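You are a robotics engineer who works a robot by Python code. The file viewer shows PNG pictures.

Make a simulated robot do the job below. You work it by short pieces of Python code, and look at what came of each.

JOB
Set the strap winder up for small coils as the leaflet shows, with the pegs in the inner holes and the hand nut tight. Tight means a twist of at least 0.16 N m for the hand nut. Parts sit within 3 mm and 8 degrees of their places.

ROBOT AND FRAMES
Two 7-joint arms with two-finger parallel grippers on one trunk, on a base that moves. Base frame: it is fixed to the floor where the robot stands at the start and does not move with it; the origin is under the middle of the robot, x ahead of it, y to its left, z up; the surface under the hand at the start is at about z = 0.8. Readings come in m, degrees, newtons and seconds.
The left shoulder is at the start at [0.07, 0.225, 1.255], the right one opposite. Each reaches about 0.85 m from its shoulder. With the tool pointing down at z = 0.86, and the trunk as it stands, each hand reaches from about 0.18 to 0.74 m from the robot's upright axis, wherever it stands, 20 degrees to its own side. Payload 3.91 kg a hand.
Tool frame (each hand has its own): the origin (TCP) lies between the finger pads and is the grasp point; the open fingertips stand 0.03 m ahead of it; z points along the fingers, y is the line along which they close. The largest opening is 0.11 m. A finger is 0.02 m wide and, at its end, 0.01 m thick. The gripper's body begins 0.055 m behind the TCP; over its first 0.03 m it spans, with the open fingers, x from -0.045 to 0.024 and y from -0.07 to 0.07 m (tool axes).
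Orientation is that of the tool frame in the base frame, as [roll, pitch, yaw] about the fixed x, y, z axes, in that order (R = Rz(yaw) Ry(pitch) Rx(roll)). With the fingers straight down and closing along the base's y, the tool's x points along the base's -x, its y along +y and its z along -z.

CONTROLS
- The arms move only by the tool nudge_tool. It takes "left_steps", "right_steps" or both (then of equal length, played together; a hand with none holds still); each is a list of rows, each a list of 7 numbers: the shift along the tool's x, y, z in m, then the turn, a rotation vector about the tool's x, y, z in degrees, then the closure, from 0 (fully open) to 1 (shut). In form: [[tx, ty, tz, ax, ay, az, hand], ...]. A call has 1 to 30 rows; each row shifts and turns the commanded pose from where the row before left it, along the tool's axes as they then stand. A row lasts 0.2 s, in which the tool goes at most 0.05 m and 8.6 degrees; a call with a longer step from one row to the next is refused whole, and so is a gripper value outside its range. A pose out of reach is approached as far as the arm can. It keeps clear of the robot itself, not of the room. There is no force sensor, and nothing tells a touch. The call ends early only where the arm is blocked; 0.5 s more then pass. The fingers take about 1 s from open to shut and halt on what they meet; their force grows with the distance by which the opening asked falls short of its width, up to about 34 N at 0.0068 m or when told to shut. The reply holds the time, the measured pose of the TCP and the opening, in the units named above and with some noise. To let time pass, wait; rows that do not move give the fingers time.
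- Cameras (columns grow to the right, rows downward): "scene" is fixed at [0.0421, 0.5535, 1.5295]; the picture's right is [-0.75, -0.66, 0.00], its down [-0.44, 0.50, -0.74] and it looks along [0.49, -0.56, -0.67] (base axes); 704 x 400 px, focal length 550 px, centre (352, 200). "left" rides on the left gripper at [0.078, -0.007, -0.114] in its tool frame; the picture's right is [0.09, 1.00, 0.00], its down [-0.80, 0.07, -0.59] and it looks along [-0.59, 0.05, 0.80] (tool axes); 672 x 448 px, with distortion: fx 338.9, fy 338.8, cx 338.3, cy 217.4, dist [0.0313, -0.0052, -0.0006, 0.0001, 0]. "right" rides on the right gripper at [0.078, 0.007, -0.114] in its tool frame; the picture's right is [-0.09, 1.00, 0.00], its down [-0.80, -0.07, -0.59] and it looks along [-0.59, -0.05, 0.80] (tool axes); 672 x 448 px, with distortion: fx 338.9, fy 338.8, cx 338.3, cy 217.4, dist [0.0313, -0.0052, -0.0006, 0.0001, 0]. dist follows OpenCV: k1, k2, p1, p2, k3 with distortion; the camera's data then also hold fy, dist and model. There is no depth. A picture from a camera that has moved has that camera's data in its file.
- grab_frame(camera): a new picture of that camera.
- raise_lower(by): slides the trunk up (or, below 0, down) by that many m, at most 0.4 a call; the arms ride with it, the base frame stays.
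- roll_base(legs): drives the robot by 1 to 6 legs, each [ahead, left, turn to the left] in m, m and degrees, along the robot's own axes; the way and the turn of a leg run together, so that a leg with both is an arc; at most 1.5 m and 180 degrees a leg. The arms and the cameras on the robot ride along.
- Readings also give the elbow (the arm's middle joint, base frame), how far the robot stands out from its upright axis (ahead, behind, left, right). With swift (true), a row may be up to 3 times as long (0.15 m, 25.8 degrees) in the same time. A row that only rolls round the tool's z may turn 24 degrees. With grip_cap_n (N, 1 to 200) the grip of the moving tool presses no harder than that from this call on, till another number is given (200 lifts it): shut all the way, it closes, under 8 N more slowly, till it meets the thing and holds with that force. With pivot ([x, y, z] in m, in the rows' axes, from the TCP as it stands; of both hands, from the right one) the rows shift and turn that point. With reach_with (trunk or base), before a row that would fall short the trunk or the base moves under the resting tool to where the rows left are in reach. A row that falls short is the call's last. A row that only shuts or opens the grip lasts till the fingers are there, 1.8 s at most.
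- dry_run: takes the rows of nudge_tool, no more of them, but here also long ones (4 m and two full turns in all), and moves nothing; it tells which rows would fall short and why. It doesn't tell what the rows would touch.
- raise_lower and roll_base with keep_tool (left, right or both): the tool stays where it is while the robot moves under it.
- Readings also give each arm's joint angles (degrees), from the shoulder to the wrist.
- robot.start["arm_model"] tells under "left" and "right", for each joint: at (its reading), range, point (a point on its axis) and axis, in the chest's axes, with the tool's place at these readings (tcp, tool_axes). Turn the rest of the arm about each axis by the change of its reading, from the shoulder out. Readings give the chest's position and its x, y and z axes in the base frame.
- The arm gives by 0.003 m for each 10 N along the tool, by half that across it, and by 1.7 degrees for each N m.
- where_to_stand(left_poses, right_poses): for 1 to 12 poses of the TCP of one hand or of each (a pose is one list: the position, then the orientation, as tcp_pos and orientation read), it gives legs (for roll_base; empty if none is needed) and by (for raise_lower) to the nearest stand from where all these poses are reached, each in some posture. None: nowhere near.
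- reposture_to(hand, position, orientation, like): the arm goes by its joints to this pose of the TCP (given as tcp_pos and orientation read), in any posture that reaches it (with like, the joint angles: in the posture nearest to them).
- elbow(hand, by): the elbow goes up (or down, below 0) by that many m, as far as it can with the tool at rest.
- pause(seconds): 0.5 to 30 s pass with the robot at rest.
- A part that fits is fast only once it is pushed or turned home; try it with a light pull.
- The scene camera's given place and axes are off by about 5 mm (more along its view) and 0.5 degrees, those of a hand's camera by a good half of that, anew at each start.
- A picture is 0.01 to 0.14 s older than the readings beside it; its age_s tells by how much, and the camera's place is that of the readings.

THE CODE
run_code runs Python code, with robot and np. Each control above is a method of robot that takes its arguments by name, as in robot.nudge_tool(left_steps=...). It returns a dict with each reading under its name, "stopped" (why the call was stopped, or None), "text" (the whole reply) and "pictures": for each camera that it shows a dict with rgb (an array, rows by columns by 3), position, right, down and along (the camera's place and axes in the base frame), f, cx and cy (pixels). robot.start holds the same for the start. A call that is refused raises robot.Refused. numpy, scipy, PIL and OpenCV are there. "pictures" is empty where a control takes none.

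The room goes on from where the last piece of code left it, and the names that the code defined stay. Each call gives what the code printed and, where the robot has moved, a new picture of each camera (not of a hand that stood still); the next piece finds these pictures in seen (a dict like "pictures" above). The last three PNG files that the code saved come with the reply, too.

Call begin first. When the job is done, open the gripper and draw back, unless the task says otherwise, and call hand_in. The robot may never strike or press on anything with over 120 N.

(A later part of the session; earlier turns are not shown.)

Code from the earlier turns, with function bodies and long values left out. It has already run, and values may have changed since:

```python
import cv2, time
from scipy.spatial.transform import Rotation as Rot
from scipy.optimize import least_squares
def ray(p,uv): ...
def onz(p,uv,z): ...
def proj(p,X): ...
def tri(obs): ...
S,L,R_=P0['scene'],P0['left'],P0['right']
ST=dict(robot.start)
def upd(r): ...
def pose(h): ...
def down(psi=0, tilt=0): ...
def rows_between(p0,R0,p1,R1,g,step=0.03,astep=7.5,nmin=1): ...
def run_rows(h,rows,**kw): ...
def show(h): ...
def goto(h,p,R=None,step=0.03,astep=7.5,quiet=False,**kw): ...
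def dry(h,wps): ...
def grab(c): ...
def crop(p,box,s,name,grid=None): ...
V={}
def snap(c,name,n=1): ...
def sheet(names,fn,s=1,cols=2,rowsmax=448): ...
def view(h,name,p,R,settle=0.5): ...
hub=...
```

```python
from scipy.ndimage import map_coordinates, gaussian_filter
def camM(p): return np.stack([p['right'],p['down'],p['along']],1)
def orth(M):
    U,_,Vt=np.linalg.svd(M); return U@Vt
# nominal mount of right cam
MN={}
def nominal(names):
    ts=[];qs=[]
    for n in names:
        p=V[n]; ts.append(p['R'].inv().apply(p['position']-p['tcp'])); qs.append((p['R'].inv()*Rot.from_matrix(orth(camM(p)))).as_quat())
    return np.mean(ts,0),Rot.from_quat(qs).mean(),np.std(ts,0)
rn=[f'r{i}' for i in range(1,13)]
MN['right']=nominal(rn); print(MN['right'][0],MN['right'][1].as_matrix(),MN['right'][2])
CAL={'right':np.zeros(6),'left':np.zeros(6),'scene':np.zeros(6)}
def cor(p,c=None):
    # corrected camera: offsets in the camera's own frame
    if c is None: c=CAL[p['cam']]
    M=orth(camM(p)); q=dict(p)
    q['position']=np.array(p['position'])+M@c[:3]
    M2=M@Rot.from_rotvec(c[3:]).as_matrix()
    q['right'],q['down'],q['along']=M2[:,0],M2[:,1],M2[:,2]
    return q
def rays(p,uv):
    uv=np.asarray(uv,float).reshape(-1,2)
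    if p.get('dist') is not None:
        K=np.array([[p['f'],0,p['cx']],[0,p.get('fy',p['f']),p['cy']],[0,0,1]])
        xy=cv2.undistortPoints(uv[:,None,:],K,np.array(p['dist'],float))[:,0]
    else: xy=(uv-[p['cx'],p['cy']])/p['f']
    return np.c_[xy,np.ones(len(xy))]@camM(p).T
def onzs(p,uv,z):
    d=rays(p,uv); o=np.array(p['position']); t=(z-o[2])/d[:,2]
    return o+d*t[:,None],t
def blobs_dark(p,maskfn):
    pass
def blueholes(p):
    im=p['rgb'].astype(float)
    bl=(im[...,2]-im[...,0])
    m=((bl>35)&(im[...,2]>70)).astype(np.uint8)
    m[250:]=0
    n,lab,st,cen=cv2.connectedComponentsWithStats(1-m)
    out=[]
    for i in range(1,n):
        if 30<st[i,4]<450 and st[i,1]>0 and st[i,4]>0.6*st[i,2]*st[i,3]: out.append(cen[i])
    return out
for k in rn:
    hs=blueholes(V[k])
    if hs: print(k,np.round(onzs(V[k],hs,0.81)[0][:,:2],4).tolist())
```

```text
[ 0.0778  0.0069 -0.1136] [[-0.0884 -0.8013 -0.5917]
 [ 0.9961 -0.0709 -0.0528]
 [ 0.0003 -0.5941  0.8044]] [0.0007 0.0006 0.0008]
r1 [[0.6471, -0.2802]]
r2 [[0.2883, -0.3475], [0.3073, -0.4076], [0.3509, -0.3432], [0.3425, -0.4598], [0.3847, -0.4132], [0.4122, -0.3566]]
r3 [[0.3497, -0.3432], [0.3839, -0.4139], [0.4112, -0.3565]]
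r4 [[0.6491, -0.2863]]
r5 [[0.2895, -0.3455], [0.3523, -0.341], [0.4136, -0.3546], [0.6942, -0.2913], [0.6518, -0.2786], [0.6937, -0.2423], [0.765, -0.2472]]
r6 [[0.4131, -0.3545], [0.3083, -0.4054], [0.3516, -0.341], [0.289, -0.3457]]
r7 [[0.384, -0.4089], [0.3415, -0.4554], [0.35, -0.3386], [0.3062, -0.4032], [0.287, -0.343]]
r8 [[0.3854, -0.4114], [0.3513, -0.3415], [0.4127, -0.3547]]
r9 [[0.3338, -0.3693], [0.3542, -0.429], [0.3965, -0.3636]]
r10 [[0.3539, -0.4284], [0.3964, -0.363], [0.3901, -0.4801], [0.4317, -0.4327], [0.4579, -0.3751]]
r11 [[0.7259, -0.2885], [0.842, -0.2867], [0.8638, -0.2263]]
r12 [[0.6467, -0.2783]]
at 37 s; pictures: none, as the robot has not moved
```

```python
def circ(c,r,n=48,ax=None):
    a=np.linspace(0,2*np.pi,n,endpoint=False)
    return np.c_[c[0]+r*np.cos(a),c[1]+r*np.sin(a),np.full(n,c[2])]
def edge_pts(p,X,c,chan,sign,rng=3.0,minstep=6,sig=0.6):
    # X 3D pts of closed curve (projected), search along image normals; sign=+1: chan rises outward
    uv=proj(p,X); t=np.roll(uv,-1,0)-np.roll(uv,1,0); nrm=np.c_[t[:,1],-t[:,0]]; nrm/=np.linalg.norm(nrm,axis=1)[:,None]
    cc=proj(p,c)[0]
    nrm*=np.sign(((uv-cc)*nrm).sum(1))[:,None]
    g=gaussian_filter(chan,sig)
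    s=np.arange(-rng,rng+1e-6,0.1)
    P=uv[:,None,:]+s[None,:,None]*nrm[:,None,:]
    val=map_coordinates(g,[P[...,1],P[...,0]],order=3,mode='nearest')
    d=np.gradient(val,0.1,axis=1)
    d=d*sign if sign else np.abs(d)
    k=d.argmax(1); out=P[np.arange(len(k)),k]; st=d.max(1)
    ok=(k>0)&(k<len(s)-1)&(st>minstep)&(out[:,0]>2)&(out[:,1]>2)&(out[:,0]<chan.shape[1]-3)&(out[:,1]<chan.shape[0]-3)
    return out,ok,st
def fitcirc2(P,r=None):
    c0=P.mean(0)
    f=lambda x: np.linalg.norm(P-x[:2],axis=1)-(x[2] if r is None else r)
    s=least_squares(f,[c0[0],c0[1],r or np.linalg.norm(P-c0,axis=1).mean()],loss='soft_l1',f_scale=0.0002,x_scale=0.001)
    return s.x,np.std(f(s.x))
def refine_hole(p,c,r,chan,sign=1,it=2,rng=3):
    c=np.array(c,float)
    for i in range(it):
        e,ok,st=edge_pts(p,circ(c,r),c,chan,sign,rng if i==0 else 1.5,minstep=3)
        if ok.sum()<30: return None
        P=onzs(p,e[ok],c[2])[0][:,:2]
        x,sd=fitcirc2(P); c[:2]=x[:2]; r=x[2]
    return c,r,sd,proj(p,c)[0]
A0=np.array([[0.2883,-0.3465],[0.3073,-0.4066],[0.3509,-0.3422],[0.3425,-0.4588],[0.3847,-0.4122],[0.4122,-0.3556]])
B0=np.array([[0.3338,-0.3693],[0.3539,-0.4287],[0.3965,-0.3633],[0.3901,-0.4801],[0.4317,-0.4327],[0.4579,-0.3751]])
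OBS=[]
for k in ['r2','r3','r5','r6','r7','r8','r9','r10']:
    p=V[k]; ch=p['rgb'][...,2].astype(float)
    grp='B' if k in('r9','r10') else 'A'; H=B0 if grp=='B' else A0
    for h in blueholes(p):
        X=onzs(p,h,0.81)[0][0]; d=np.linalg.norm(H-X[:2],axis=1)
        if d.min()<0.008:
            o=refine_hole(p,X,0.005,ch)
            if o: OBS.append((k,grp+str(d.argmin()),o[3])); print(k,grp,d.argmin(),o[0],round(o[1],5),round(o[2],5))
def BA(OBS,cams,pts0,free_z=True,verbose=True,prior=1.0):
    names=sorted(pts0); 
    def res(x):
        C={c:x[6*i:6*i+6] for i,c in enumerate(cams)}; X=dict(zip(names,x[6*len(cams):].reshape(-1,3)))
        r=[]
        for k,n,uv in OBS:
            p=V[k]; r+=list(proj(cor(p,C.get(p['cam'],CAL[p['cam']])),X[n])[0]-uv)
        for c in cams: r+=list(C[c][:3]/0.004*0.3*prior)+list(C[c][3:]/0.006*0.3*prior)
        return np.array(r)
    x0=np.r_[np.concatenate([CAL[c] for c in cams]),np.concatenate([pts0[n] for n in names])]
    s=least_squares(res,x0,x_scale=0.001)
    r=res(s.x)[:2*len(OBS)].reshape(-1,2)
    if verbose:
        for k in sorted(set(o[0] for o in OBS)):
            rr=np.array([r[i] for i,o in enumerate(OBS) if o[0]==k]); print(k,'mean',rr.mean(0).round(2),'sd',rr.std(0).round(2))
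    return {c:s.x[6*i:6*i+6] for i,c in enumerate(cams)},dict(zip(names,s.x[6*len(cams):].reshape(-1,3))),np.sqrt((r**2).mean())
pts={**{f'A{i}':np.r_[A0[i],0.81] for i in range(6)},**{f'B{i}':np.r_[B0[i],0.81] for i in range(6)}}
OA=[o for o in OBS if o[1][0]=='A']
C,X,rms=BA(OA,['right'],{k:v for k,v in pts.items() if k[0]=='A'}); print(C,rms); print(X)
```

```text
r2 A 0 [ 0.2883 -0.3476  0.81  ] 0.00523 7e-05
r2 A 1 [ 0.3073 -0.4076  0.81  ] 0.00518 4e-05
r2 A 2 [ 0.3511 -0.3431  0.81  ] 0.00518 9e-05
r2 A 3 [ 0.3427 -0.4601  0.81  ] 0.00524 6e-05
r2 A 4 [ 0.3851 -0.4134  0.81  ] 0.0052 5e-05
r2 A 5 [ 0.4126 -0.3568  0.81  ] 0.00518 6e-05
r3 A 2 [ 0.35   -0.3436  0.81  ] 0.00526 6e-05
r3 A 4 [ 0.3841 -0.414   0.81  ] 0.00525 4e-05
r3 A 5 [ 0.4116 -0.357   0.81  ] 0.00523 7e-05
r5 A 0 [ 0.2894 -0.3453  0.81  ] 0.00523 5e-05
r5 A 2 [ 0.3523 -0.3409  0.81  ] 0.00519 0.0001
r5 A 5 [ 0.4139 -0.3544  0.81  ] 0.00522 8e-05
r6 A 5 [ 0.4131 -0.3544  0.81  ] 0.00523 5e-05
r6 A 1 [ 0.308  -0.4054  0.81  ] 0.00519 5e-05
r6 A 2 [ 0.3516 -0.3409  0.81  ] 0.00517 4e-05
r6 A 0 [ 0.2889 -0.3455  0.81  ] 0.00508 5e-05
r7 A 4 [ 0.3839 -0.4089  0.81  ] 0.00526 0.00011
r7 A 3 [ 0.3414 -0.4556  0.81  ] 0.00523 4e-05
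r7 A 2 [ 0.3497 -0.3385  0.81  ] 0.00521 7e-05
r7 A 1 [ 0.3059 -0.4032  0.81  ] 0.00513 6e-05
r7 A 0 [ 0.2867 -0.343   0.81  ] 0.00512 6e-05
r8 A 4 [ 0.3855 -0.4114  0.81  ] 0.00532 4e-05
r8 A 2 [ 0.3514 -0.3413  0.81  ] 0.00526 5e-05
r8 A 5 [ 0.413  -0.3547  0.81  ] 0.00522 4e-05
r9 B 0 [ 0.3342 -0.3693  0.81  ] 0.00532 4e-05
r9 B 1 [ 0.3544 -0.4292  0.81  ] 0.00531 3e-05
r9 B 2 [ 0.3969 -0.3638  0.81  ] 0.00523 7e-05
r10 B 1 [ 0.3543 -0.4287  0.81  ] 0.00539 3e-05
r10 B 2 [ 0.3969 -0.3632  0.81  ] 0.00532 5e-05
r10 B 3 [ 0.3905 -0.4804  0.81  ] 0.00534 4e-05
r10 B 4 [ 0.432 -0.433  0.81 ] 0.00528 5e-05
r10 B 5 [ 0.4585 -0.3757  0.81  ] 0.00521 6e-05
r2 mean [0.08 0.  ] sd [0.34 0.2 ]
r3 mean [0.04 0.03] sd [0.26 0.22]
r5 mean [-0.08 -0.18] sd [0.16 0.14]
r6 mean [-0.49  0.94] sd [0.09 0.21]
r7 mean [ 0.52 -0.34] sd [0.32 0.21]
r8 mean [-0.24 -0.5 ] sd [0.35 0.16]
{'right': array([-0.0035, -0.0048,  0.003 , -0.003 ,  0.0171,  0.0055])} 0.46395318732825414
{'A0': array([ 0.2859, -0.3455,  0.8007]), 'A1': array([ 0.3052, -0.4066,  0.8   ]), 'A2': array([ 0.35  , -0.3408,  0.8016]), 'A3': array([ 0.3413, -0.4591,  0.8011]), 'A4': array([ 0.3847, -0.4114,  0.8008]), 'A5': array([ 0.4124, -0.3545,  0.8011])}
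at 37 s; pictures: none, as the robot has not moved
```

```python
def lookpose(h,target,R,dist=0.22,v=130):
    # tool position that puts target at about column cx, row v at distance dist
    t,Rm,_=MN[h]
    d=Rm.apply(np.array([0,(v-217)/339,1.0])); d/=np.linalg.norm(d)
    return np.array(target)-R.apply(t+d*dist)
Bc=np.array([0.392,-0.407,0.81])
side=lambda a: Rot.from_euler('x',a,degrees=True)
specs=[('r13',down(10,0),0.27),('r14',side(25)*down(20,0),0.28),('r15',side(-25)*down(20,0),0.28),('r16',down(20,-22),0.27),('r17',down(90,-20),0.27),('r18',down(90,20),0.28),('r19',down(150,0),0.27),('r20',down(20,25),0.27)]
for n,R,d in specs:
    print(n,lookpose('right',Bc,R,d))
dry('right',[(lookpose('right',Bc,R,d),R) for n,R,d in specs])
```

```text
r13 [ 0.3688 -0.4089  0.9466]
r14 [ 0.3659 -0.4749  0.9393]
r15 [ 0.3659 -0.3516  0.9451]
r16 [ 0.4192 -0.3948  0.9453]
r17 [ 0.3898 -0.382   0.9463]
r18 [ 0.3895 -0.4822  0.9379]
r19 [ 0.411  -0.4205  0.9466]
r20 [ 0.3173 -0.4319  0.924 ]
every row is in reach
at 37 s; pictures: scene
```

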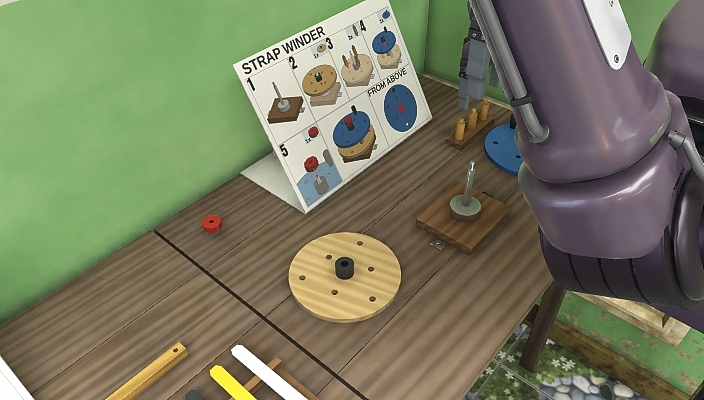

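```python
for n,R,d in specs:
    view('right',n,lookpose('right',Bc,R,d),R)
sheet([s[0] for s in specs],'a.png',0.9,3,280)
for k in [s[0] for s in specs]:
    p=V[k]; ch=p['rgb'][...,2].astype(float)
    for h in blueholes(p):
        X=onzs(p,h,0.81)[0][0]; d=np.linalg.norm(B0-X[:2],axis=1)
        if d.min()<0.008:
            o=refine_hole(p,X,0.005,ch)
            if o and o[2]<0.0002: OBS.append((k,'B'+str(d.argmin()),o[3]))
C,X,rms=BA(OBS,['right'],pts); print(C,rms); print(X)
```

```text
right pos [ 0.3683 -0.4072  0.9448] ori [-180.0, 0.3, -169.8] open 0.1101 q [-23.3, 111.7, 1.0, 117.0, -59.9, 7.1, 113.5] t 38.7
right pos [ 0.3671 -0.476   0.9404] ori [156.4, 8.1, -161.8] open 0.1101 q [-13.6, 105.3, -15.3, 93.6, -56.3, 37.7, 78.4] t 40.5
right pos [ 0.365  -0.3512  0.9449] ori [-156.7, -8.1, -161.9] open 0.1101 q [-50.7, 138.6, 25.2, 125.3, -68.2, -4.1, 139.1] t 43.5
right pos [ 0.4203 -0.3944  0.945 ] ori [-179.9, -21.9, -159.6] open 0.1101 q [-56.9, 139.6, 23.4, 93.5, -67.8, 30.0, 106.9] t 45.4
right pos [ 0.3885 -0.3816  0.9462] ori [179.9, -20.1, -90.1] open 0.1101 q [-45.6, 134.4, 18.5, 119.7, -62.5, -1.0, 57.7] t 48.3
right pos [ 0.3895 -0.4832  0.939 ] ori [180.0, 19.8, -90.1] open 0.1101 q [-25.9, 106.6, -1.9, 91.5, -57.2, 33.4, 10.3] t 50.5
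right pos [ 0.4093 -0.4204  0.9469] ori [179.9, 0.2, -30.3] open 0.1101 q [-32.9, 125.9, 1.7, 109.3, -46.6, 17.0, -22.2] t 53.8
right pos [ 0.3189 -0.4329  0.9244] ori [179.7, 25.4, -159.9] open 0.1101 q [23.2, 120.1, -69.0, 127.8, -15.5, 2.6, 84.2] t 58.5
r10 mean [0.63 0.19] sd [0.14 0.25]
r13 mean [-0.3  -0.36] sd [0.1  0.15]
r14 mean [-0.94  1.16] sd [0.04 0.2 ]
r15 mean [-0.69  0.16] sd [0.21 0.1 ]
r16 mean [ 0.36 -0.71] sd [0.09 0.06]
r17 mean [-0.74 -0.24] sd [0.18 0.18]
r18 mean [0.1  0.15] sd [0.09 0.23]
r19 mean [-0.26  1.06] sd [0.11 0.14]
r2 mean [ 0.81 -0.27] sd [0.28 0.13]
r20 mean [-0.13 -1.53] sd [0.07 0.14]
r3 mean [0.01 0.26] sd [0.14 0.1 ]
r5 mean [ 0.23 -0.56] sd [0.15 0.14]
r6 mean [-0.35  0.95] sd [0.1  0.17]
r7 mean [ 1.2  -0.49] sd [0.23 0.4 ]
r8 mean [-0.42 -0.1 ] sd [0.35 0.14]
r9 mean [1.1  0.33] sd [0.06 0.13]
{'right': array([-0.0004, -0.0008, -0.0001, -0.0014,  0.0059,  0.0004])} 0.6884068322288543
{'A0': array([ 0.2882, -0.346 ,  0.8112]), 'A1': array([ 0.307 , -0.4059,  0.8103]), 'A2': array([ 0.3505, -0.3412,  0.8105]), 'A3': array([ 0.3422, -0.4571,  0.812 ]), 'A4': array([ 0.3844, -0.4107,  0.811 ]), 'A5': array([ 0.4122, -0.3547,  0.81  ]), 'B0': array([ 0.3341, -0.3677,  0.81  ]), 'B1': array([ 0.3545, -0.4274,  0.8098]), 'B2': array([ 0.3969, -0.3619,  0.8098]), 'B3': array([ 0.3911, -0.4788,  0.8096]), 'B4': array([ 0.4326, -0.4313,  0.8094]), 'B5': array([ 0.4591, -0.3739,  0.809 ])}
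at 58 s; pictures: scene, right, a.png
```

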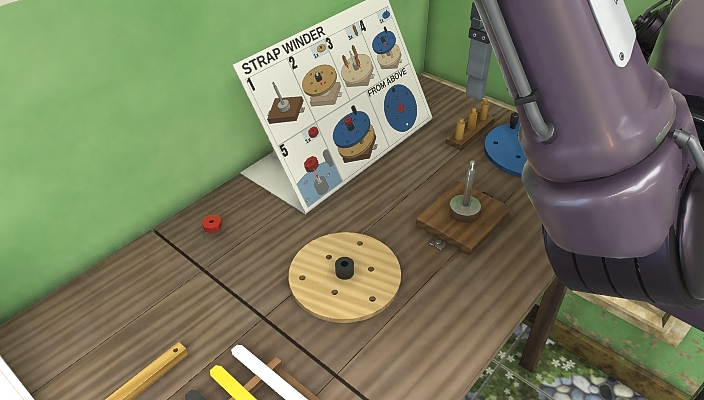

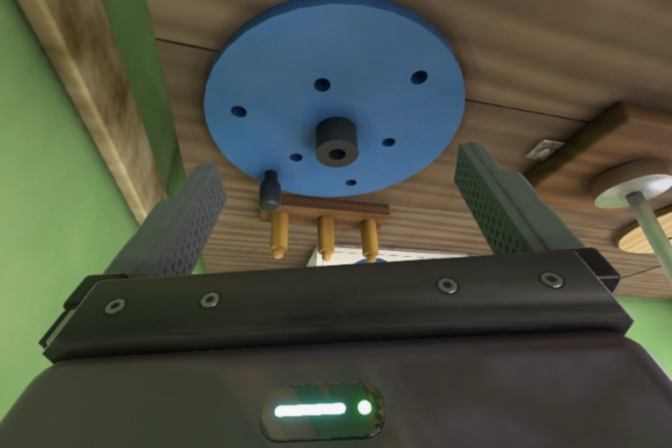

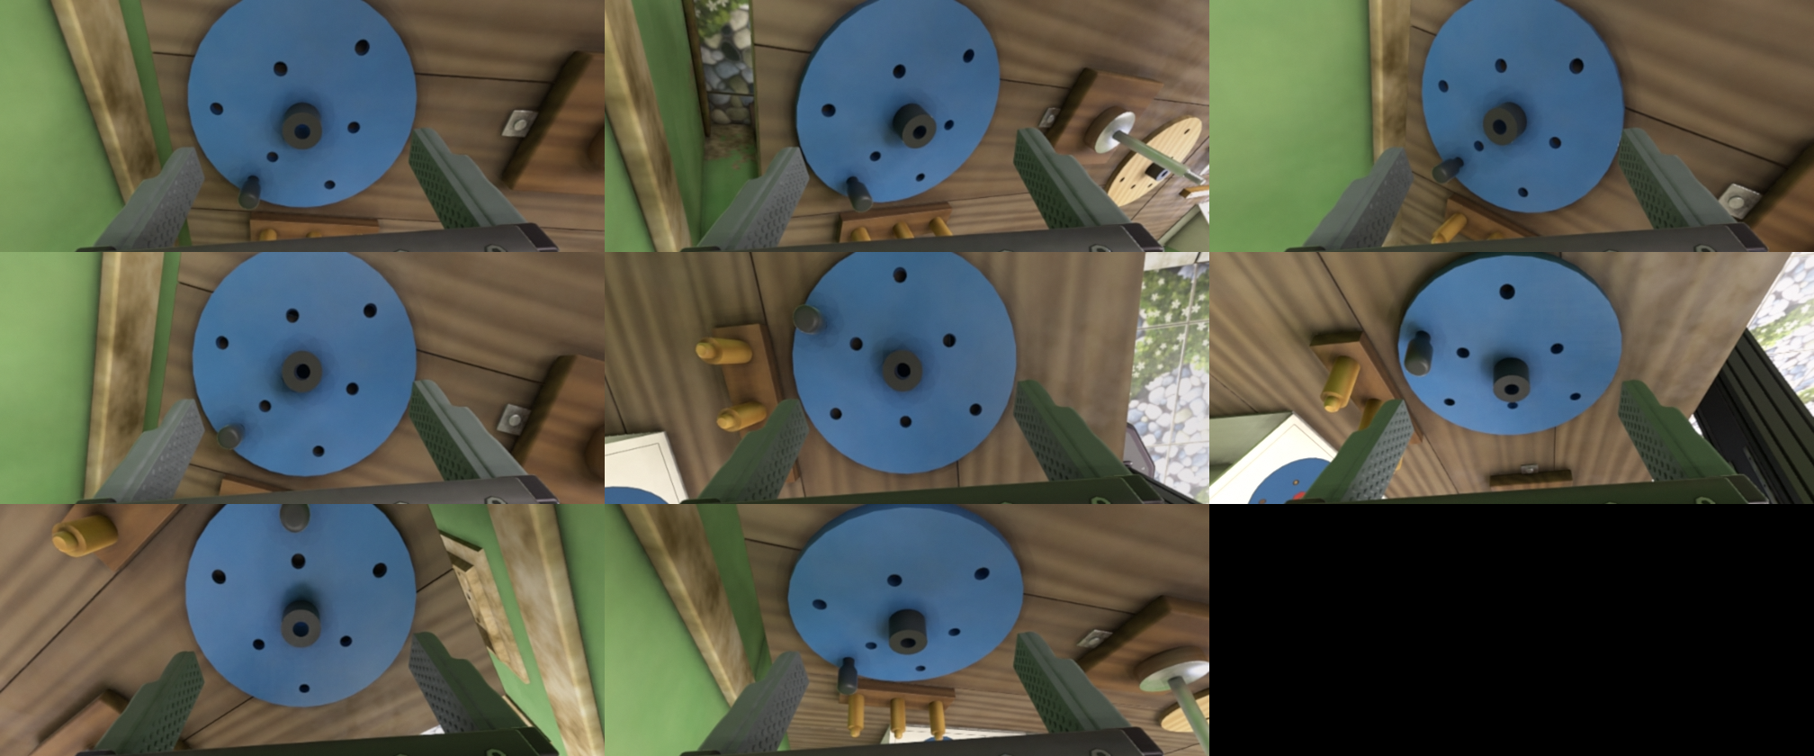

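```python
CAL['right']=C['right']
XB=X
def fuse(p):
    # average the two noisy place readings
    if p['cam']=='scene' or p.get('fused'): return p
    t,Rm,_=MN[p['cam']]
    Rt=Rot.from_quat([p['R'].as_quat(),(Rot.from_matrix(orth(camM(p)))*Rm.inv()).as_quat()]).mean()
    tcp=(p['tcp']+p['position']-Rt.apply(t))/2
    q=dict(p); q['tcp']=tcp;q['R']=Rt;q['position']=tcp+Rt.apply(t); M=(Rt*Rm).as_matrix(); q['right'],q['down'],q['along']=M[:,0],M[:,1],M[:,2]; q['fused']=True
    return q
rn=[f'r{i}' for i in range(1,21)]
MN['right']=nominal(rn); print(MN['right'][0],MN['right'][2])
Vraw=dict(V)
for k in rn: V[k]=fuse(V[k])
C,X,rms=BA(OBS,['right'],pts,verbose=False); print(C,rms)
for k in rn:
    p=Vraw[k]; print(k,np.round(1000*(p['R'].inv().apply(p['position']-p['tcp'])-MN['right'][0]),1),np.round(np.degrees((p['R'].inv()*Rot.from_matrix(orth(camM(p)))*MN['right'][1].inv()).as_rotvec()),2))
goto('right',(0.40,-0.42,1.05),down(10,0)); print(ST['right_elbow'])
Rm=MN['right'][1].as_matrix(); F=np.diag([1,-1,1.]); 
MN['left']=(F@MN['right'][0],Rot.from_matrix(F@Rm@np.diag([-1,1,1.])),0)
Wc=np.array([0.4536,0.1075,0.81])
lspecs=[('l1',down(-10,0),0.27),('l2',side(-25)*down(-20,0),0.28),('l3',side(25)*down(-20,0),0.28),('l4',down(-20,-22),0.27),('l5',down(-90,-20),0.27),('l6',down(-90,20),0.28),('l7',down(-160,0),0.27),('l8',down(-90,0),0.22),('l9',down(-20,25),0.27),('l10',down(-10,0),0.22)]
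for n,R,d in lspecs: print(n,lookpose('left',Wc,R,d))
dry('left',[((0.42,0.11,1.05),down(-10,0))]+[(lookpose('left',Wc,R,d),R) for n,R,d in lspecs])
```

```text
[ 0.0779  0.0068 -0.1135] [0.0008 0.0006 0.0008]
{'right': array([ 0.0001, -0.0008,  0.0003, -0.0007,  0.0041,  0.0011])} 0.5014603154732814
r1 [-1.5  0.3 -0.2] [0.08 0.09 0.06]
r2 [-0.9 -0.3 -0.4] [-0.01  0.02  0.11]
r3 [ 0.8 -0.4 -1.2] [-0.04  0.04 -0.03]
r4 [0.1 0.5 0.7] [0.04 0.01 0.05]
r5 [-0.5 -0.5 -0.1] [-0.03 -0.01  0.12]
r6 [ 1.5 -0.   1.6] [ 0.09 -0.09  0.02]
r7 [-0.2 -0.7 -1.4] [-0.   -0.03  0.  ]
r8 [-0.1 -0.   0.4] [ 0.07 -0.02  0.04]
r9 [ 0.4 -0.5 -0.2] [-0.14 -0.09  0.03]
r10 [-0.3  0.4 -0.4] [-0.09  0.08  0.06]
r11 [-0.5  0.7 -0.8] [0.01 0.08 0.01]
r12 [-0.1  1.4  0.3] [-0.04 -0.02 -0.06]
r13 [-0.8 -0.5 -0.1] [ 0.09  0.01 -0.05]
r14 [ 1.2 -0.7  1.6] [-0.22 -0.03 -0.06]
r15 [-1.   0.1 -0.3] [-0.06  0.04 -0.19]
r16 [-0.   0.5 -0.8] [ 0.2  -0.02 -0.06]
r17 [ 0.4  0.5 -0.8] [ 0.   -0.13  0.19]
r18 [ 0.4 -1.1  0.7] [-0.01  0.06 -0.09]
r19 [1.4 0.2 0.6] [ 0.17  0.07 -0.1 ]
r20 [-0.4  0.3  0.7] [-0.12 -0.04 -0.05]
right pos [ 0.4005 -0.417   1.0484] ori [-179.6, -0.1, -170.0] open 0.1101 q [-14.7, 117.5, 8.4, 112.5, -72.2, 20.9, 111.5] t 60.2
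[0.1242, -0.4905, 1.3857]
l1 [0.4305 0.1094 0.9467]
l2 [0.4275 0.1754 0.9395]
l3 [0.4275 0.052  0.9452]
l4 [0.4809 0.0952 0.9454]
l5 [0.4514 0.0824 0.9464]
l6 [0.4511 0.1826 0.938 ]
l7 [0.4745 0.1174 0.9467]
l8 [0.4531 0.1119 0.9004]
l9 [0.3789 0.1324 0.9242]
l10 [0.4492 0.1077 0.9004]
left hand would fall short: row 3, 4, 5, 6, 7, 8, 9, 10, 11, 12, 13, 14, 15, 16, 17, 18, 19, 20, 21, 22, 23, 24 (row 3: joint 3, 7 at its end (1 is at the shoulder); short by 0.054 m and 3.0 degrees; another posture of the arm reaches the last pose; with reach_with the robot looks for a place from which the rows are in reach)
at 60 s; pictures: scene, right
```

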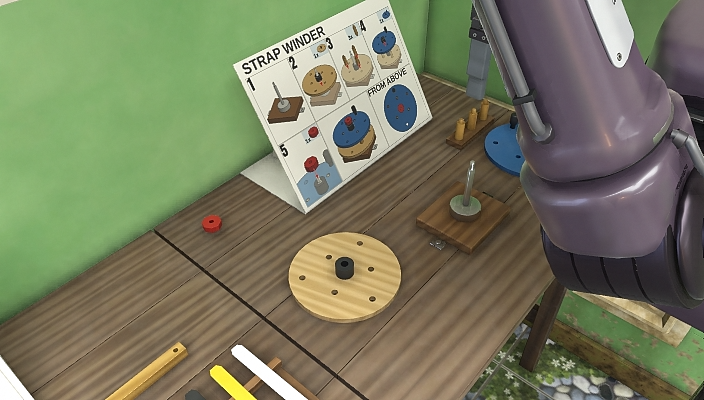

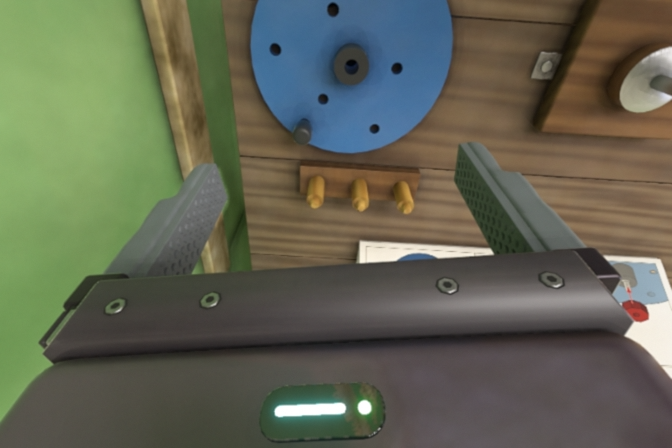

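```python
AM=robot.start['arm_model']
def fk(h,q,chest=None,all=False):
    m=AM[h]; Rr=np.eye(3); t=np.zeros(3); pts=[]
    for i in range(7):
        a=np.array(m['axis'][i]);a=a/np.linalg.norm(a); p=np.array(m['point'][i])
        pts.append(Rr@p+t)
        Ri=Rot.from_rotvec(a*np.radians(q[i]-m['at'][i])).as_matrix()
        t=t+Rr@(p-Ri@p); Rr=Rr@Ri
    cp=np.array(ST['chest position']) if chest is None else np.array(chest); CA=orth(np.array(ST['chest axes']).T)
    P=cp+CA@(Rr@np.array(m['tcp'])+t); R=Rot.from_matrix(CA@Rr@orth(np.array(m['tool_axes']).T))
    if all: return P,R,np.array([cp+CA@x for x in pts])
    return P,R
def ik(h,p,R,q0,chest=None,w=1e-4):
    rg=np.array(AM[h]['range']); q0=np.clip(q0,rg[:,0]+1,rg[:,1]-1)
    def f(q):
        P,Rq=fk(h,q,chest); return np.r_[(P-p)*10,(R.inv()*Rq).as_rotvec()*2,w*(q-q0)]
    s=least_squares(f,q0,bounds=(rg[:,0],rg[:,1])); return s.x,np.linalg.norm(f(s.x)[:6])
print(fk('right',ST['right_joint angles'])[0],pose('right')[0])
qr=np.array(ST['right_joint angles'])
import itertools
best=[]
for sg in itertools.product([1,-1],repeat=4):
    q=qr*np.array([1,1,sg[0],1,sg[1],sg[2],sg[3]])
    P,R,pp=fk('left',q,all=True); print(sg,P,R.as_euler('xyz',degrees=True).round(0),pp[3])
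```

```text
[ 0.3965 -0.4167  1.0512] [ 0.4005 -0.417   1.0484]
(1, 1, 1, 1) [0.3965 0.4155 1.0515] [179.   0. 170.] [0.1244 0.4891 1.3859]
(1, 1, 1, -1) [0.3964 0.4156 1.0515] [-180.    0.  -53.] [0.1244 0.4891 1.3859]
(1, 1, -1, 1) [0.4625 0.5231 1.1009] [140.  14. 165.] [0.1244 0.4891 1.3859]
(1, 1, -1, -1) [0.4625 0.5232 1.1009] [-140.   14.  -48.] [0.1244 0.4891 1.3859]
(1, -1, 1, 1) [0.4355 0.1959 1.4774] [ 33.  47. -38.] [0.1244 0.4891 1.3859]
(1, -1, 1, -1) [0.4356 0.1959 1.4774] [-53. -16. 178.] [0.1244 0.4891 1.3859]
(1, -1, -1, 1) [0.5015 0.3034 1.5269] [ -9.  32. -42.] [0.1244 0.4891 1.3859]
(1, -1, -1, -1) [0.5016 0.3035 1.5268] [ -18.  -29. -172.] [0.1244 0.4891 1.3859]
(-1, 1, 1, 1) [0.3064 0.4609 0.985 ] [179. -15. 178.] [0.1231 0.4918 1.3809]
(-1, 1, 1, -1) [0.3064 0.461  0.985 ] [170.  11. -46.] [0.1231 0.4918 1.3809]
(-1, 1, -1, 1) [0.369  0.5755 1.0214] [141.  -1. 172.] [0.1231 0.4918 1.3809]
(-1, 1, -1, -1) [0.369  0.5756 1.0214] [-150.   26.  -44.] [0.1231 0.4918 1.3809]
(-1, -1, 1, 1) [0.4813 0.2413 1.3753] [ 19.  60. -42.] [0.1231 0.4918 1.3809]
(-1, -1, 1, -1) [0.4814 0.2413 1.3753] [ -56.  -31. -173.] [0.1231 0.4918 1.3809]
(-1, -1, -1, 1) [0.544  0.3558 1.4118] [-20.  45. -42.] [0.1231 0.4918 1.3809]
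(-1, -1, -1, -1) [0.544  0.3559 1.4117] [ -24.  -43. -161.] [0.1231 0.4918 1.3809]
at 60 s; pictures: none, as the robot has not moved
```

```python
def eul(R): return [float(x) for x in R.as_euler('xyz',degrees=True)]
q,e=ik('left',np.array([0.40,0.20,1.15]),down(-20),np.array([-20,125,25,120,-65,20,120.])); print(q,e)
try:
    r=upd(robot.reposture_to(hand='left',position=[0.40,0.20,1.15],orientation=eul(down(-20)),like=[float(x) for x in q])); print(r['text'])
except robot.Refused as ex: print(ex)
```

```text
[-24.3822 141.4081  42.8906 121.5309 -66.6654  40.5986 140.515 ] 1.3367046977405863e-05
it found no way there; nothing moved
at 60 s; pictures: scene
```

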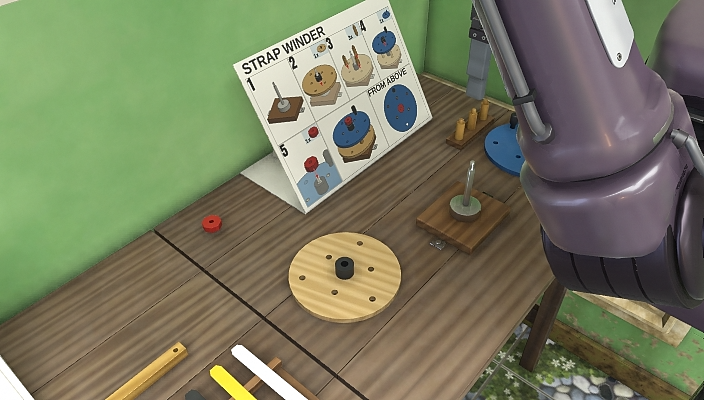

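```python
dry('left',[((0.36,0.33,1.18),down(30))])
r=goto('left',(0.36,0.33,1.18),down(30)); print(r['text'])
```

```text
left hand would fall short: row 3, 4 (row 3: joint 1, 7 at its end (1 is at the shoulder); short by 0.069 m and 6.0 degrees; another posture of the arm reaches the last pose; with reach_with the robot looks for a place from which the rows are in reach)
left pos [0.3348 0.1762 1.1917] ori [-179.9, 0.1, -162.9] open 0.1098 q [169.8, 40.1, -133.9, 132.4, -65.1, 51.1, -172.3] t 62.7
clock: 62.7
left_tcp_pos: [0.3348, 0.1762, 1.1917]
left_orientation: [-179.9, 0.1, -162.9]
left_opening: 0.1098
left_joint angles: [169.8, 40.1, -133.9, 132.4, -65.1, 51.1, -172.3]
left_elbow: [0.1242, 0.404, 1.4898]
left hand out of reach, approached as far as the arm can: row 7 (row 7: joint 1, 7 at its end (1 is at the shoulder); short by 0.007 m and 0.0 degrees)
right_tcp_pos: [0.3991, -0.4185, 1.0493]
right_orientation: [-179.7, 0.0, -169.9]
right_opening: 0.1101
right_joint angles: [-14.8, 117.4, 8.2, 112.3, -72.0, 20.9, 111.1]
right_elbow: [0.1202, -0.4882, 1.3856]
left joints allow a turn about the tool's z of: [0.0, -340.0]
trunk travel left (down, up): [-0.75, 0.19]
robot x, y, heading: [0.0007, -0.0014, -0.0]
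stands out: [0.451, 0.265, 0.484, 0.569]
chest position: [0.0033, -0.0014, 1.2555]
chest axes: [[1.0, 0.0, -0.0026], [0.0, 1.0, 0.001], [0.0026, -0.001, 1.0]]
at 63 s; pictures: scene, left
```

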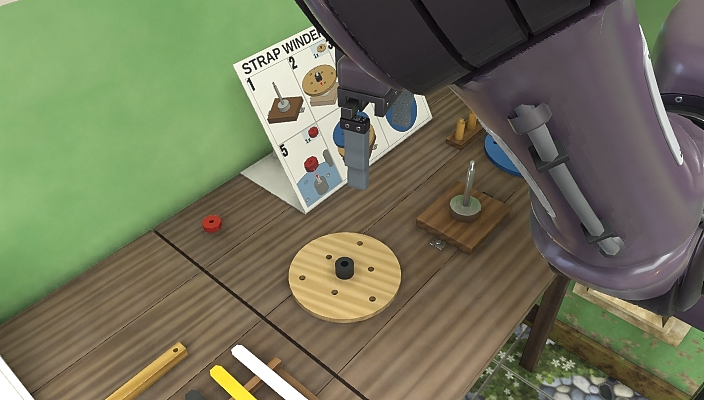

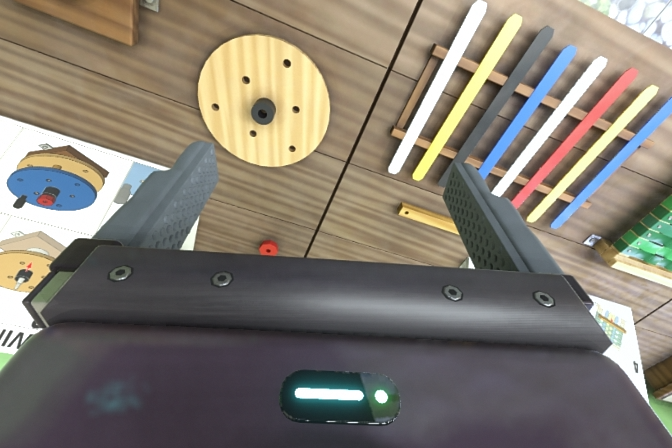

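```python
q0=np.array(ST['left_joint angles']); p0=pose('left')[0]
cands=[]
for tgt in [(0.36,0.37,1.14),(0.40,0.45,1.15),(0.45,0.30,1.15),(0.33,0.3,1.2),(0.45,0.5,1.2)]:
    for qi in ([0,120,10,120,-80,30,0.],[60,110,-50,125,-75,40,0.],[110,90,-100,125,-70,50,-40.]):
        q,e=ik('left',np.array(tgt),down(130),np.array(qi))
        path=np.array([fk('left',q0+(q-q0)*s)[0] for s in np.linspace(0,1,21)])
        d=np.array(tgt)-p0; u=d/np.linalg.norm(d); dev=np.linalg.norm((path-p0)-np.outer(np.clip((path-p0)@u,0,np.linalg.norm(d)),u),axis=1).max()
        print(tgt,q.round(0),round(e,4),round(dev,3),path[:,2].min().round(3))
```

```text
(0.36, 0.37, 1.14) [   3.  131.    4.  123.  -71.   37. -100.] 0.0 0.064 1.132
(0.36, 0.37, 1.14) [  4. 145.  -5. 125. -52.  43. -95.] 0.0 0.065 1.138
(0.36, 0.37, 1.14) [ 160.   60. -147.  120.  -84.   28.  -95.] 0.5087 0.042 1.126
(0.4, 0.45, 1.15) [  -4.  141.   -7.  107.  -59.   44. -112.] 0.0 0.059 1.115
(0.4, 0.45, 1.15) [  -4.  147.  -12.  108.  -49.   47. -108.] 0.0001 0.06 1.114
(0.4, 0.45, 1.15) [ 153.   65. -147.   99.  -84.   22. -116.] 0.7048 0.082 1.121
(0.45, 0.3, 1.15) [-18. 147.  18. 110. -56.  45. -86.] 0.0 0.108 1.15
(0.45, 0.3, 1.15) [ 146.   50. -135.  106.  -84.   32.  -96.] 0.0001 0.025 1.15
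(0.45, 0.3, 1.15) [ 146.   50. -135.  106.  -84.   32.  -96.] 0.0 0.025 1.15
(0.33, 0.3, 1.2) [  8. 134.  19. 130. -76.  50. -89.] 0.0 0.067 1.184
(0.33, 0.3, 1.2) [ 13. 147.   8. 131. -58.  54. -85.] 0.0001 0.068 1.185
(0.33, 0.3, 1.2) [ 170.   50. -145.  125.  -84.   45.  -88.] 0.3235 0.024 1.185
(0.45, 0.5, 1.2) [ -16.  147.   -6.   85.  -62.   56. -124.] 0.0001 0.108 1.112
(0.45, 0.5, 1.2) [ -16.  147.   -6.   85.  -62.   56. -124.] 0.0001 0.108 1.112
(0.45, 0.5, 1.2) [ 153.   61. -147.   81.  -84.   25. -130.] 0.6732 0.095 1.173
at 63 s; pictures: none, as the robot has not moved
```

```python
try:
    r=upd(robot.reposture_to(hand='left',position=[0.36,0.37,1.14],orientation=eul(down(130)),like=[3,131,4,123,-71,37,-100])); print(r['text'])
except robot.Refused as ex: print(ex)
```

```text
clock: 68.8
left_tcp_pos: [0.3602, 0.3699, 1.1404]
left_orientation: [179.8, 0.0, -50.0]
left_opening: 0.1098
left_joint angles: [4.8, 130.7, 3.0, 123.8, -71.0, 37.6, -100.4]
left_elbow: [0.0703, 0.4536, 1.4509]
right_tcp_pos: [0.4011, -0.4176, 1.0494]
right_orientation: [-179.7, 0.0, -169.9]
right_opening: 0.1101
right_joint angles: [-14.6, 117.7, 7.9, 112.3, -71.8, 21.1, 111.2]
right_elbow: [0.1227, -0.4898, 1.384]
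trunk travel left (down, up): [-0.75, 0.19]
robot x, y, heading: [0.0007, -0.0014, -0.0]
stands out: [0.451, 0.265, 0.532, 0.568]
chest position: [0.0043, -0.0003, 1.2549]
chest axes: [[1.0, 0.0, -0.0028], [0.0, 1.0, 0.0003], [0.0028, -0.0003, 1.0]]
at 69 s; pictures: scene, left
```

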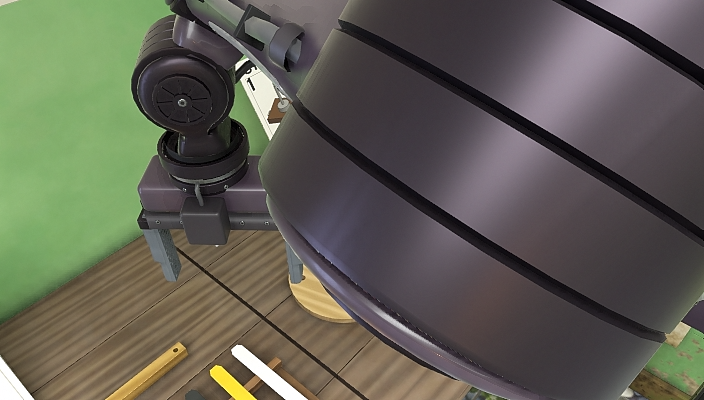

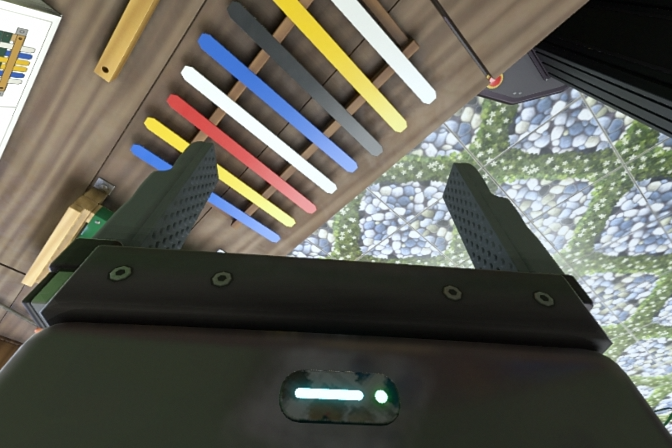

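```python
goto('left',(0.38,0.28,1.10),down(230))
goto('left',(0.42,0.15,1.04),down(330))
print(ST['left_elbow'])
dry('left',[(lookpose('left',Wc,R,d),R) for n,R,d in lspecs])
```

```text
left pos [0.3802 0.2793 1.0999] ori [-179.9, 0.0, 50.1] open 0.1098 q [-17.3, 129.5, 26.3, 128.0, -67.6, 31.0, 19.6] t 71.9
left pos [0.4192 0.1501 1.0392] ori [179.8, 0.3, 150.2] open 0.1098 q [-49.8, 144.8, 52.2, 119.7, -63.4, 21.3, 139.1] t 75.2
[0.2723, 0.3856, 1.4112]
left hand would fall short: row 2, 4, 5, 6, 7, 8, 9, 10, 13, 14, 15, 16, 17, 18, 21 (row 2: joint 1, 2 at its end (1 is at the shoulder); short by 0.042 m and 8.0 degrees; another posture of the arm reaches the last pose; with reach_with the robot looks for a place from which the rows are in reach)
at 75 s; pictures: scene, left
```

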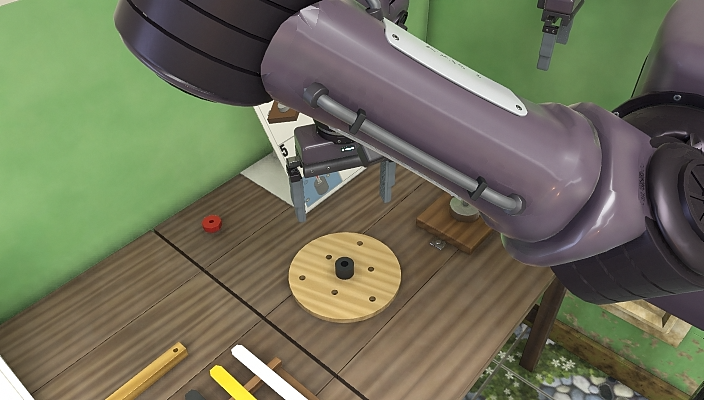

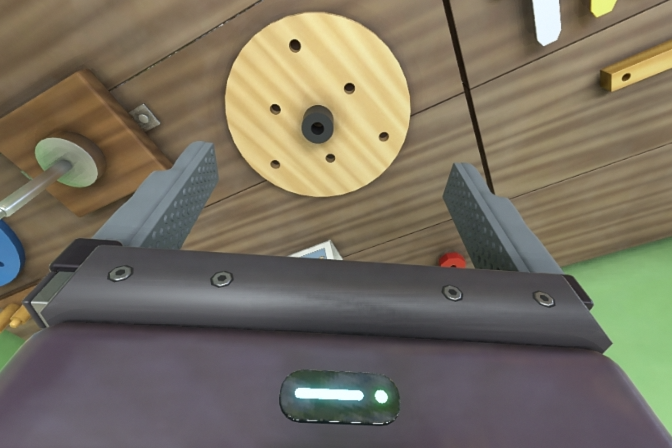

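```python
def ikm(h,p,R,q0,chest=None):
    # IK that maximises the margin to the limits (joint 7 left out)
    rg=np.array(AM[h]['range'],float); rg[6]=[-400,400]; q0=np.clip(q0,rg[:,0]+1,rg[:,1]-1)
    def f(q):
        P,Rq=fk(h,q,chest); m=np.minimum(q-rg[:,0],rg[:,1]-q)[:6]
        return np.r_[(P-p)*100,(R.inv()*Rq).as_rotvec()*20,0.05*np.exp(-m/12)]
    s=least_squares(f,q0,bounds=(rg[:,0],rg[:,1]),max_nfev=60); q=s.x
    return q,np.linalg.norm(f(q)[:6])/100,np.minimum(q-rg[:,0],rg[:,1]-q)[:6].min()
t0=time.time()
for cz in (1.15,1.255,1.35,1.43):
    ch=np.array([0.003,-0.001,cz])
    for h,nm,p in [('left','wood',(0.4536,0.1075,0.85)),('left','spL',(0.381,-0.138,0.88)),('left','spH',(0.381,-0.138,1.0)),('left','nut',(0.715,0.18,0.83)),('right','wood',(0.4536,0.1075,0.85)),('right','spL',(0.381,-0.138,0.88)),('right','spH',(0.381,-0.138,1.0)),('right','peg',(0.52,-0.43,0.87))]:
        s=''
        for q0 in ([-45,120,45,110,-60,10,60],[130,30,-100,100,-60,20,-100]):
            q,e,m=ikm(h,np.array(p),down(0),np.array(q0,float),ch); s+=f' | {q.round(0)} e={e:.3f} m={m:.0f}'
        print(cz,h,nm,s)
print(time.time()-t0)
```

```text
1.15 left wood  | [-66. 147.  54. 111. -57.  10. 166.] e=0.028 m=0 | [ 111.   25. -124.  105.  -61.   13. -193.] e=0.000 m=23
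1.15 left spL  | [-66. 147.  65. 126. -40.   6. 184.] e=0.161 m=0 | [ 110.  -14. -111.   85.  -66.   21. -170.] e=0.000 m=9
1.15 left spH  | [-66. 147.  83. 123. -53.  16. 190.] e=0.141 m=0 | [ 132.  -13. -110.   88.  -61.   41. -166.] e=0.000 m=10
1.15 left nut  | [-66. 147.  41.  81. -34.  18. 145.] e=0.123 m=0 | [  89.   -3. -147.   18.  -55.   50. -229.] e=0.023 m=0
1.15 right wood  | [-66. 147.  59. 119. -37.   5. 176.] e=0.158 m=0 | [ 105.  -11. -116.   75.  -65.   21. -182.] e=0.000 m=12
1.15 right spL  | [-60. 145.  55. 124. -63.  11. 174.] e=0.000 m=2 | [ 120.   35. -125.  124.  -63.   11. -186.] e=0.000 m=20
1.15 right spH  | [-44. 142.  62. 125. -72.  30. 173.] e=0.000 m=5 | [ 142.   35. -125.  126.  -65.   33. -185.] e=0.000 m=18
1.15 right peg  | [-54. 134.  23.  82. -54.  29. 121.] e=0.000 m=12 | [ 113.   55. -131.   78.  -72.   17. -249.] e=0.000 m=12
1.255 left wood  | [-66. 147.  36. 113. -34.   3. 163.] e=0.072 m=0 | [  93.   24. -121.   95.  -60.    0. -200.] e=0.000 m=24
1.255 left spL  | [-66. 147.  51. 127. -28.  -1. 178.] e=0.199 m=0 | [  89.  -15. -112.   75.  -69.    5. -178.] e=0.000 m=8
1.255 left spH  | [-66. 147.  67. 126. -41.   7. 185.] e=0.157 m=0 | [ 113.  -14. -110.   86.  -65.   24. -169.] e=0.000 m=9
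1.255 left nut  | [-66. 147.  30.  87. -22.  13. 149.] e=0.171 m=0 | [  77.   -3. -147.   13.  -44.   44. -223.] e=0.036 m=0
1.255 right wood  | [-66. 147.  46. 120. -26.   0. 171.] e=0.201 m=0 | [  85.  -13. -114.   62.  -67.    6. -193.] e=0.000 m=10
1.255 right spL  | [-66. 147.  39. 121. -44.  -0. 169.] e=0.024 m=0 | [  98.   35. -123.  115.  -62.   -5. -193.] e=0.000 m=22
1.255 right spH  | [-58. 144.  56. 125. -64.  13. 174.] e=0.000 m=3 | [ 123.   35. -125.  125.  -63.   13. -186.] e=0.000 m=19
1.255 right peg  | [-66. 144.  10.  78. -27.  30. 136.] e=0.000 m=0 | [  93.   54. -122.   71.  -63.   11. -251.] e=0.000 m=21
1.35 left wood  | [-66. 147.  24. 114. -20.  -1. 159.] e=0.135 m=0 | [  76.   22. -116.   81.  -57.   -8. -210.] e=0.000 m=27
1.35 left spL  | [-66. 147.  41. 127. -20.  -4. 172.] e=0.248 m=0 | [  70.  -16. -108.   60.  -70.  -11. -193.] e=0.000 m=7
1.35 left spH  | [-66. 147.  54. 127. -31.   1. 179.] e=0.188 m=0 | [  94.  -15. -112.   78.  -69.    9. -176.] e=0.000 m=8
1.35 left nut  | [-66. 147.  23.  91. -15.   8. 150.] e=0.231 m=0 | [  68.   -3. -147.   10.  -33.   37. -218.] e=0.060 m=0
1.35 right wood  | [-66. 147.  37. 120. -18.  -2. 167.] e=0.255 m=0 | [  67.  -17. -110.   41.  -65.   -5. -209.] e=0.000 m=6
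1.35 right spL  | [-66. 147.  23. 120. -23.  -5. 161.] e=0.083 m=0 | [  79.   34. -118.  102.  -58.  -16. -204.] e=0.000 m=26
1.35 right spH  | [-66. 147.  44. 121. -50.   2. 171.] e=0.013 m=0 | [ 103.   35. -124.  118.  -62.   -2. -191.] e=0.000 m=22
1.35 right peg  | [-66. 146.  -1.  88.  -9.  16. 144.] e=0.067 m=0 | [  76.   47. -114.   57.  -56.    9. -255.] e=0.000 m=28
1.43 left wood  | [-66. 147.  18. 114. -13.  -2. 157.] e=0.198 m=0 | [  62.   17. -110.   64.  -53.  -13. -223.] e=0.000 m=31
1.43 left spL  | [-66. 147.  34. 126. -15.  -5. 168.] e=0.299 m=0 | [  43.  -16.  -77.   40.  -63.  -46. -231.] e=0.000 m=7
1.43 left spH  | [-66. 147.  45. 127. -23.  -3. 174.] e=0.226 m=0 | [  78.  -15. -110.   67.  -70.   -5. -186.] e=0.000 m=8
1.43 left nut  | [-66. 147.  19.  94. -11.   6. 151.] e=0.289 m=0 | [  60.   -2. -147.    8.  -24.   30. -215.] e=0.091 m=0
1.43 right wood  | [-66. 147.  31. 121. -14.  -3. 164.] e=0.309 m=0 | [  38.  -18.  -49.   26.  -36.  -59. -279.] e=0.000 m=5
1.43 right spL  | [-66. 147.  15. 119. -14.  -5. 157.] e=0.147 m=0 | [  64.   31. -112.   88.  -53.  -21. -215.] e=0.000 m=31
1.43 right spH  | [-66. 147.  29. 121. -30.  -3. 164.] e=0.056 m=0 | [  87.   34. -121.  108.  -60.  -12. -199.] e=0.000 m=24
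1.43 right peg  | [-66. 140.  -0.  92.  -8.   9. 140.] e=0.135 m=0 | [  63.   36. -111.   36.  -49.   14. -260.] e=0.000 m=34
5.2710490226745605
at 75 s; pictures: none, as the robot has not moved
```

```python
def jpath(h,q0,q):
    p0=fk(h,q0)[0]; tgt=fk(h,q)[0]
    F_=[fk(h,q0+(q-q0)*s,all=True) for s in np.linspace(0,1,21)]
    path=np.array([f[0] for f in F_]); el=np.array([f[2][3] for f in F_])
    d=tgt-p0; u=d/np.linalg.norm(d); dev=np.linalg.norm((path-p0)-np.outer(np.clip((path-p0)@u,0,np.linalg.norm(d)),u),axis=1).max()
    return round(dev,3),path[:,2].min().round(3),el[:,2].min().round(3)
goto('left',(0.38,0.38,1.10),down(290))
q0=np.array(ST['left_joint angles'])
for tgt in [(0.42,0.2,1.10),(0.45,0.3,1.1)]:
    q,e,m=ikm('left',np.array(tgt),down(290),np.array([130,40,-120,110,-60,20,80.])); print(tgt,q.round(0),e,m,jpath('left',q0,q))
goto('right',(0.40,-0.42,1.10),down(80))
q0=np.array(ST['right_joint angles'])
for tgt in [(0.42,-0.25,1.10),(0.45,-0.3,1.1)]:
    q,e,m=ikm('right',np.array(tgt),down(80),np.array([130,40,-120,110,-60,20,80.])); print(tgt,q.round(0),e,m,jpath('right',q0,q))
```

```text
left pos [0.3815 0.3804 1.1004] ori [-179.8, -0.3, 109.5] open 0.1098 q [-4.4, 126.1, 5.3, 120.0, -70.0, 30.5, 58.2] t 77.6
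(0.42, 0.2, 1.1) [ 142.   41. -131.  119.  -69.   30.   90.] 3.732886196812487e-07 14.615475384810011 (np.float64(0.065), np.float64(1.057), np.float64(1.243))
(0.45, 0.3, 1.1) [ 143.   51. -138.  109.  -77.   27.   68.] 1.3909794365129808e-06 6.98462797302146 (np.float64(0.088), np.float64(1.038), np.float64(1.249))
right pos [ 0.3987 -0.4205  1.0995] ori [-180.0, 0.1, -99.9] open 0.1101 q [-6.2, 129.4, -0.3, 112.7, -65.4, 32.5, 42.0] t 80.6
(0.42, -0.25, 1.1) [ 144.   49. -135.  118.  -74.   28.   69.] 8.548213242585345e-07 9.779447768764086 (np.float64(0.068), np.float64(1.036), np.float64(1.25))
(0.45, -0.3, 1.1) [ 143.   51. -138.  109.  -77.   27.   57.] 1.447900387854086e-06 6.751625220403042 (np.float64(0.087), np.float64(1.022), np.float64(1.251))
at 81 s; pictures: scene, right, left
```

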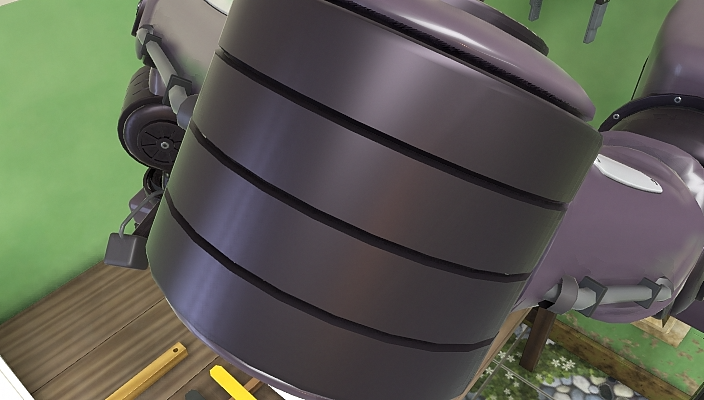

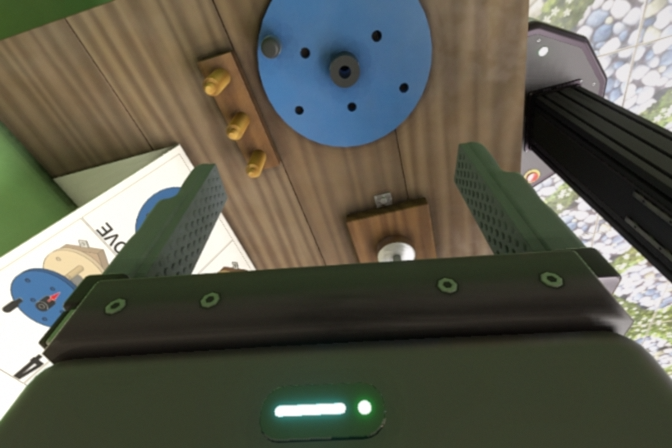

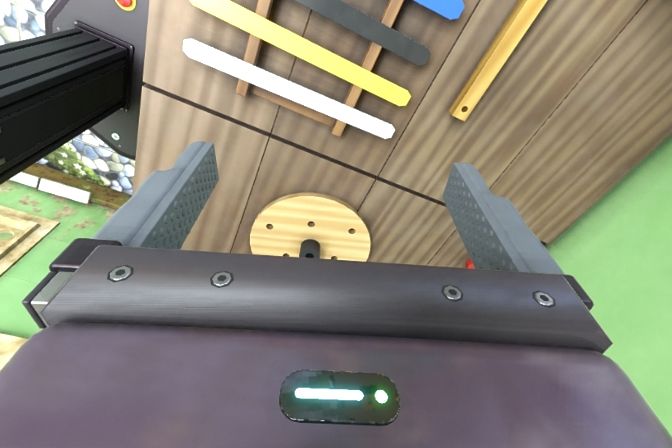

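```python
for h,p,R,like in [('left',[0.42,0.2,1.12],down(290),[142,41,-131,119,-69,30,90]),('right',[0.42,-0.25,1.12],down(80),[144,49,-135,118,-74,28,69])]:
    try:
        r=upd(robot.reposture_to(hand=h,position=p,orientation=eul(R),like=like)); show(h)
    except robot.Refused as ex: print(h,ex)
print(ST['text'])
dry('left',[(lookpose('left',Wc,R,d),R) for n,R,d in lspecs])
```

```text
left pos [0.42   0.2001 1.12  ] ori [179.8, 0.1, 109.9] open 0.1098 q [142.2, 43.1, -127.5, 118.9, -74.0, 31.8, 87.8] t 86.8
right pos [ 0.4218 -0.2512  1.1206] ori [179.9, 0.2, -100.1] open 0.1101 q [147.9, 48.4, -135.6, 118.4, -75.3, 31.7, 69.2] t 92.5
clock: 92.5
left_tcp_pos: [0.4209, 0.1999, 1.1188]
left_orientation: [-180.0, 0.0, 109.7]
left_opening: 0.1098
left_joint angles: [141.8, 43.1, -127.1, 118.6, -74.4, 31.8, 87.6]
left_elbow: [0.2208, 0.4186, 1.4284]
right_tcp_pos: [0.4218, -0.2512, 1.1206]
right_orientation: [179.9, 0.2, -100.1]
right_opening: 0.1101
right_joint angles: [147.9, 48.4, -135.6, 118.4, -75.3, 31.7, 69.2]
right_elbow: [0.1907, -0.44, 1.4264]
trunk travel left (down, up): [-0.75, 0.19]
robot x, y, heading: [0.0007, -0.0014, -0.0]
stands out: [0.491, 0.265, 0.495, 0.52]
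chest position: [0.0046, -0.0009, 1.2547]
chest axes: [[1.0, 0.0, -0.0035], [0.0, 1.0, 0.0002], [0.0035, -0.0002, 1.0]]
every row is in reach
at 92 s; pictures: scene, right, left
```

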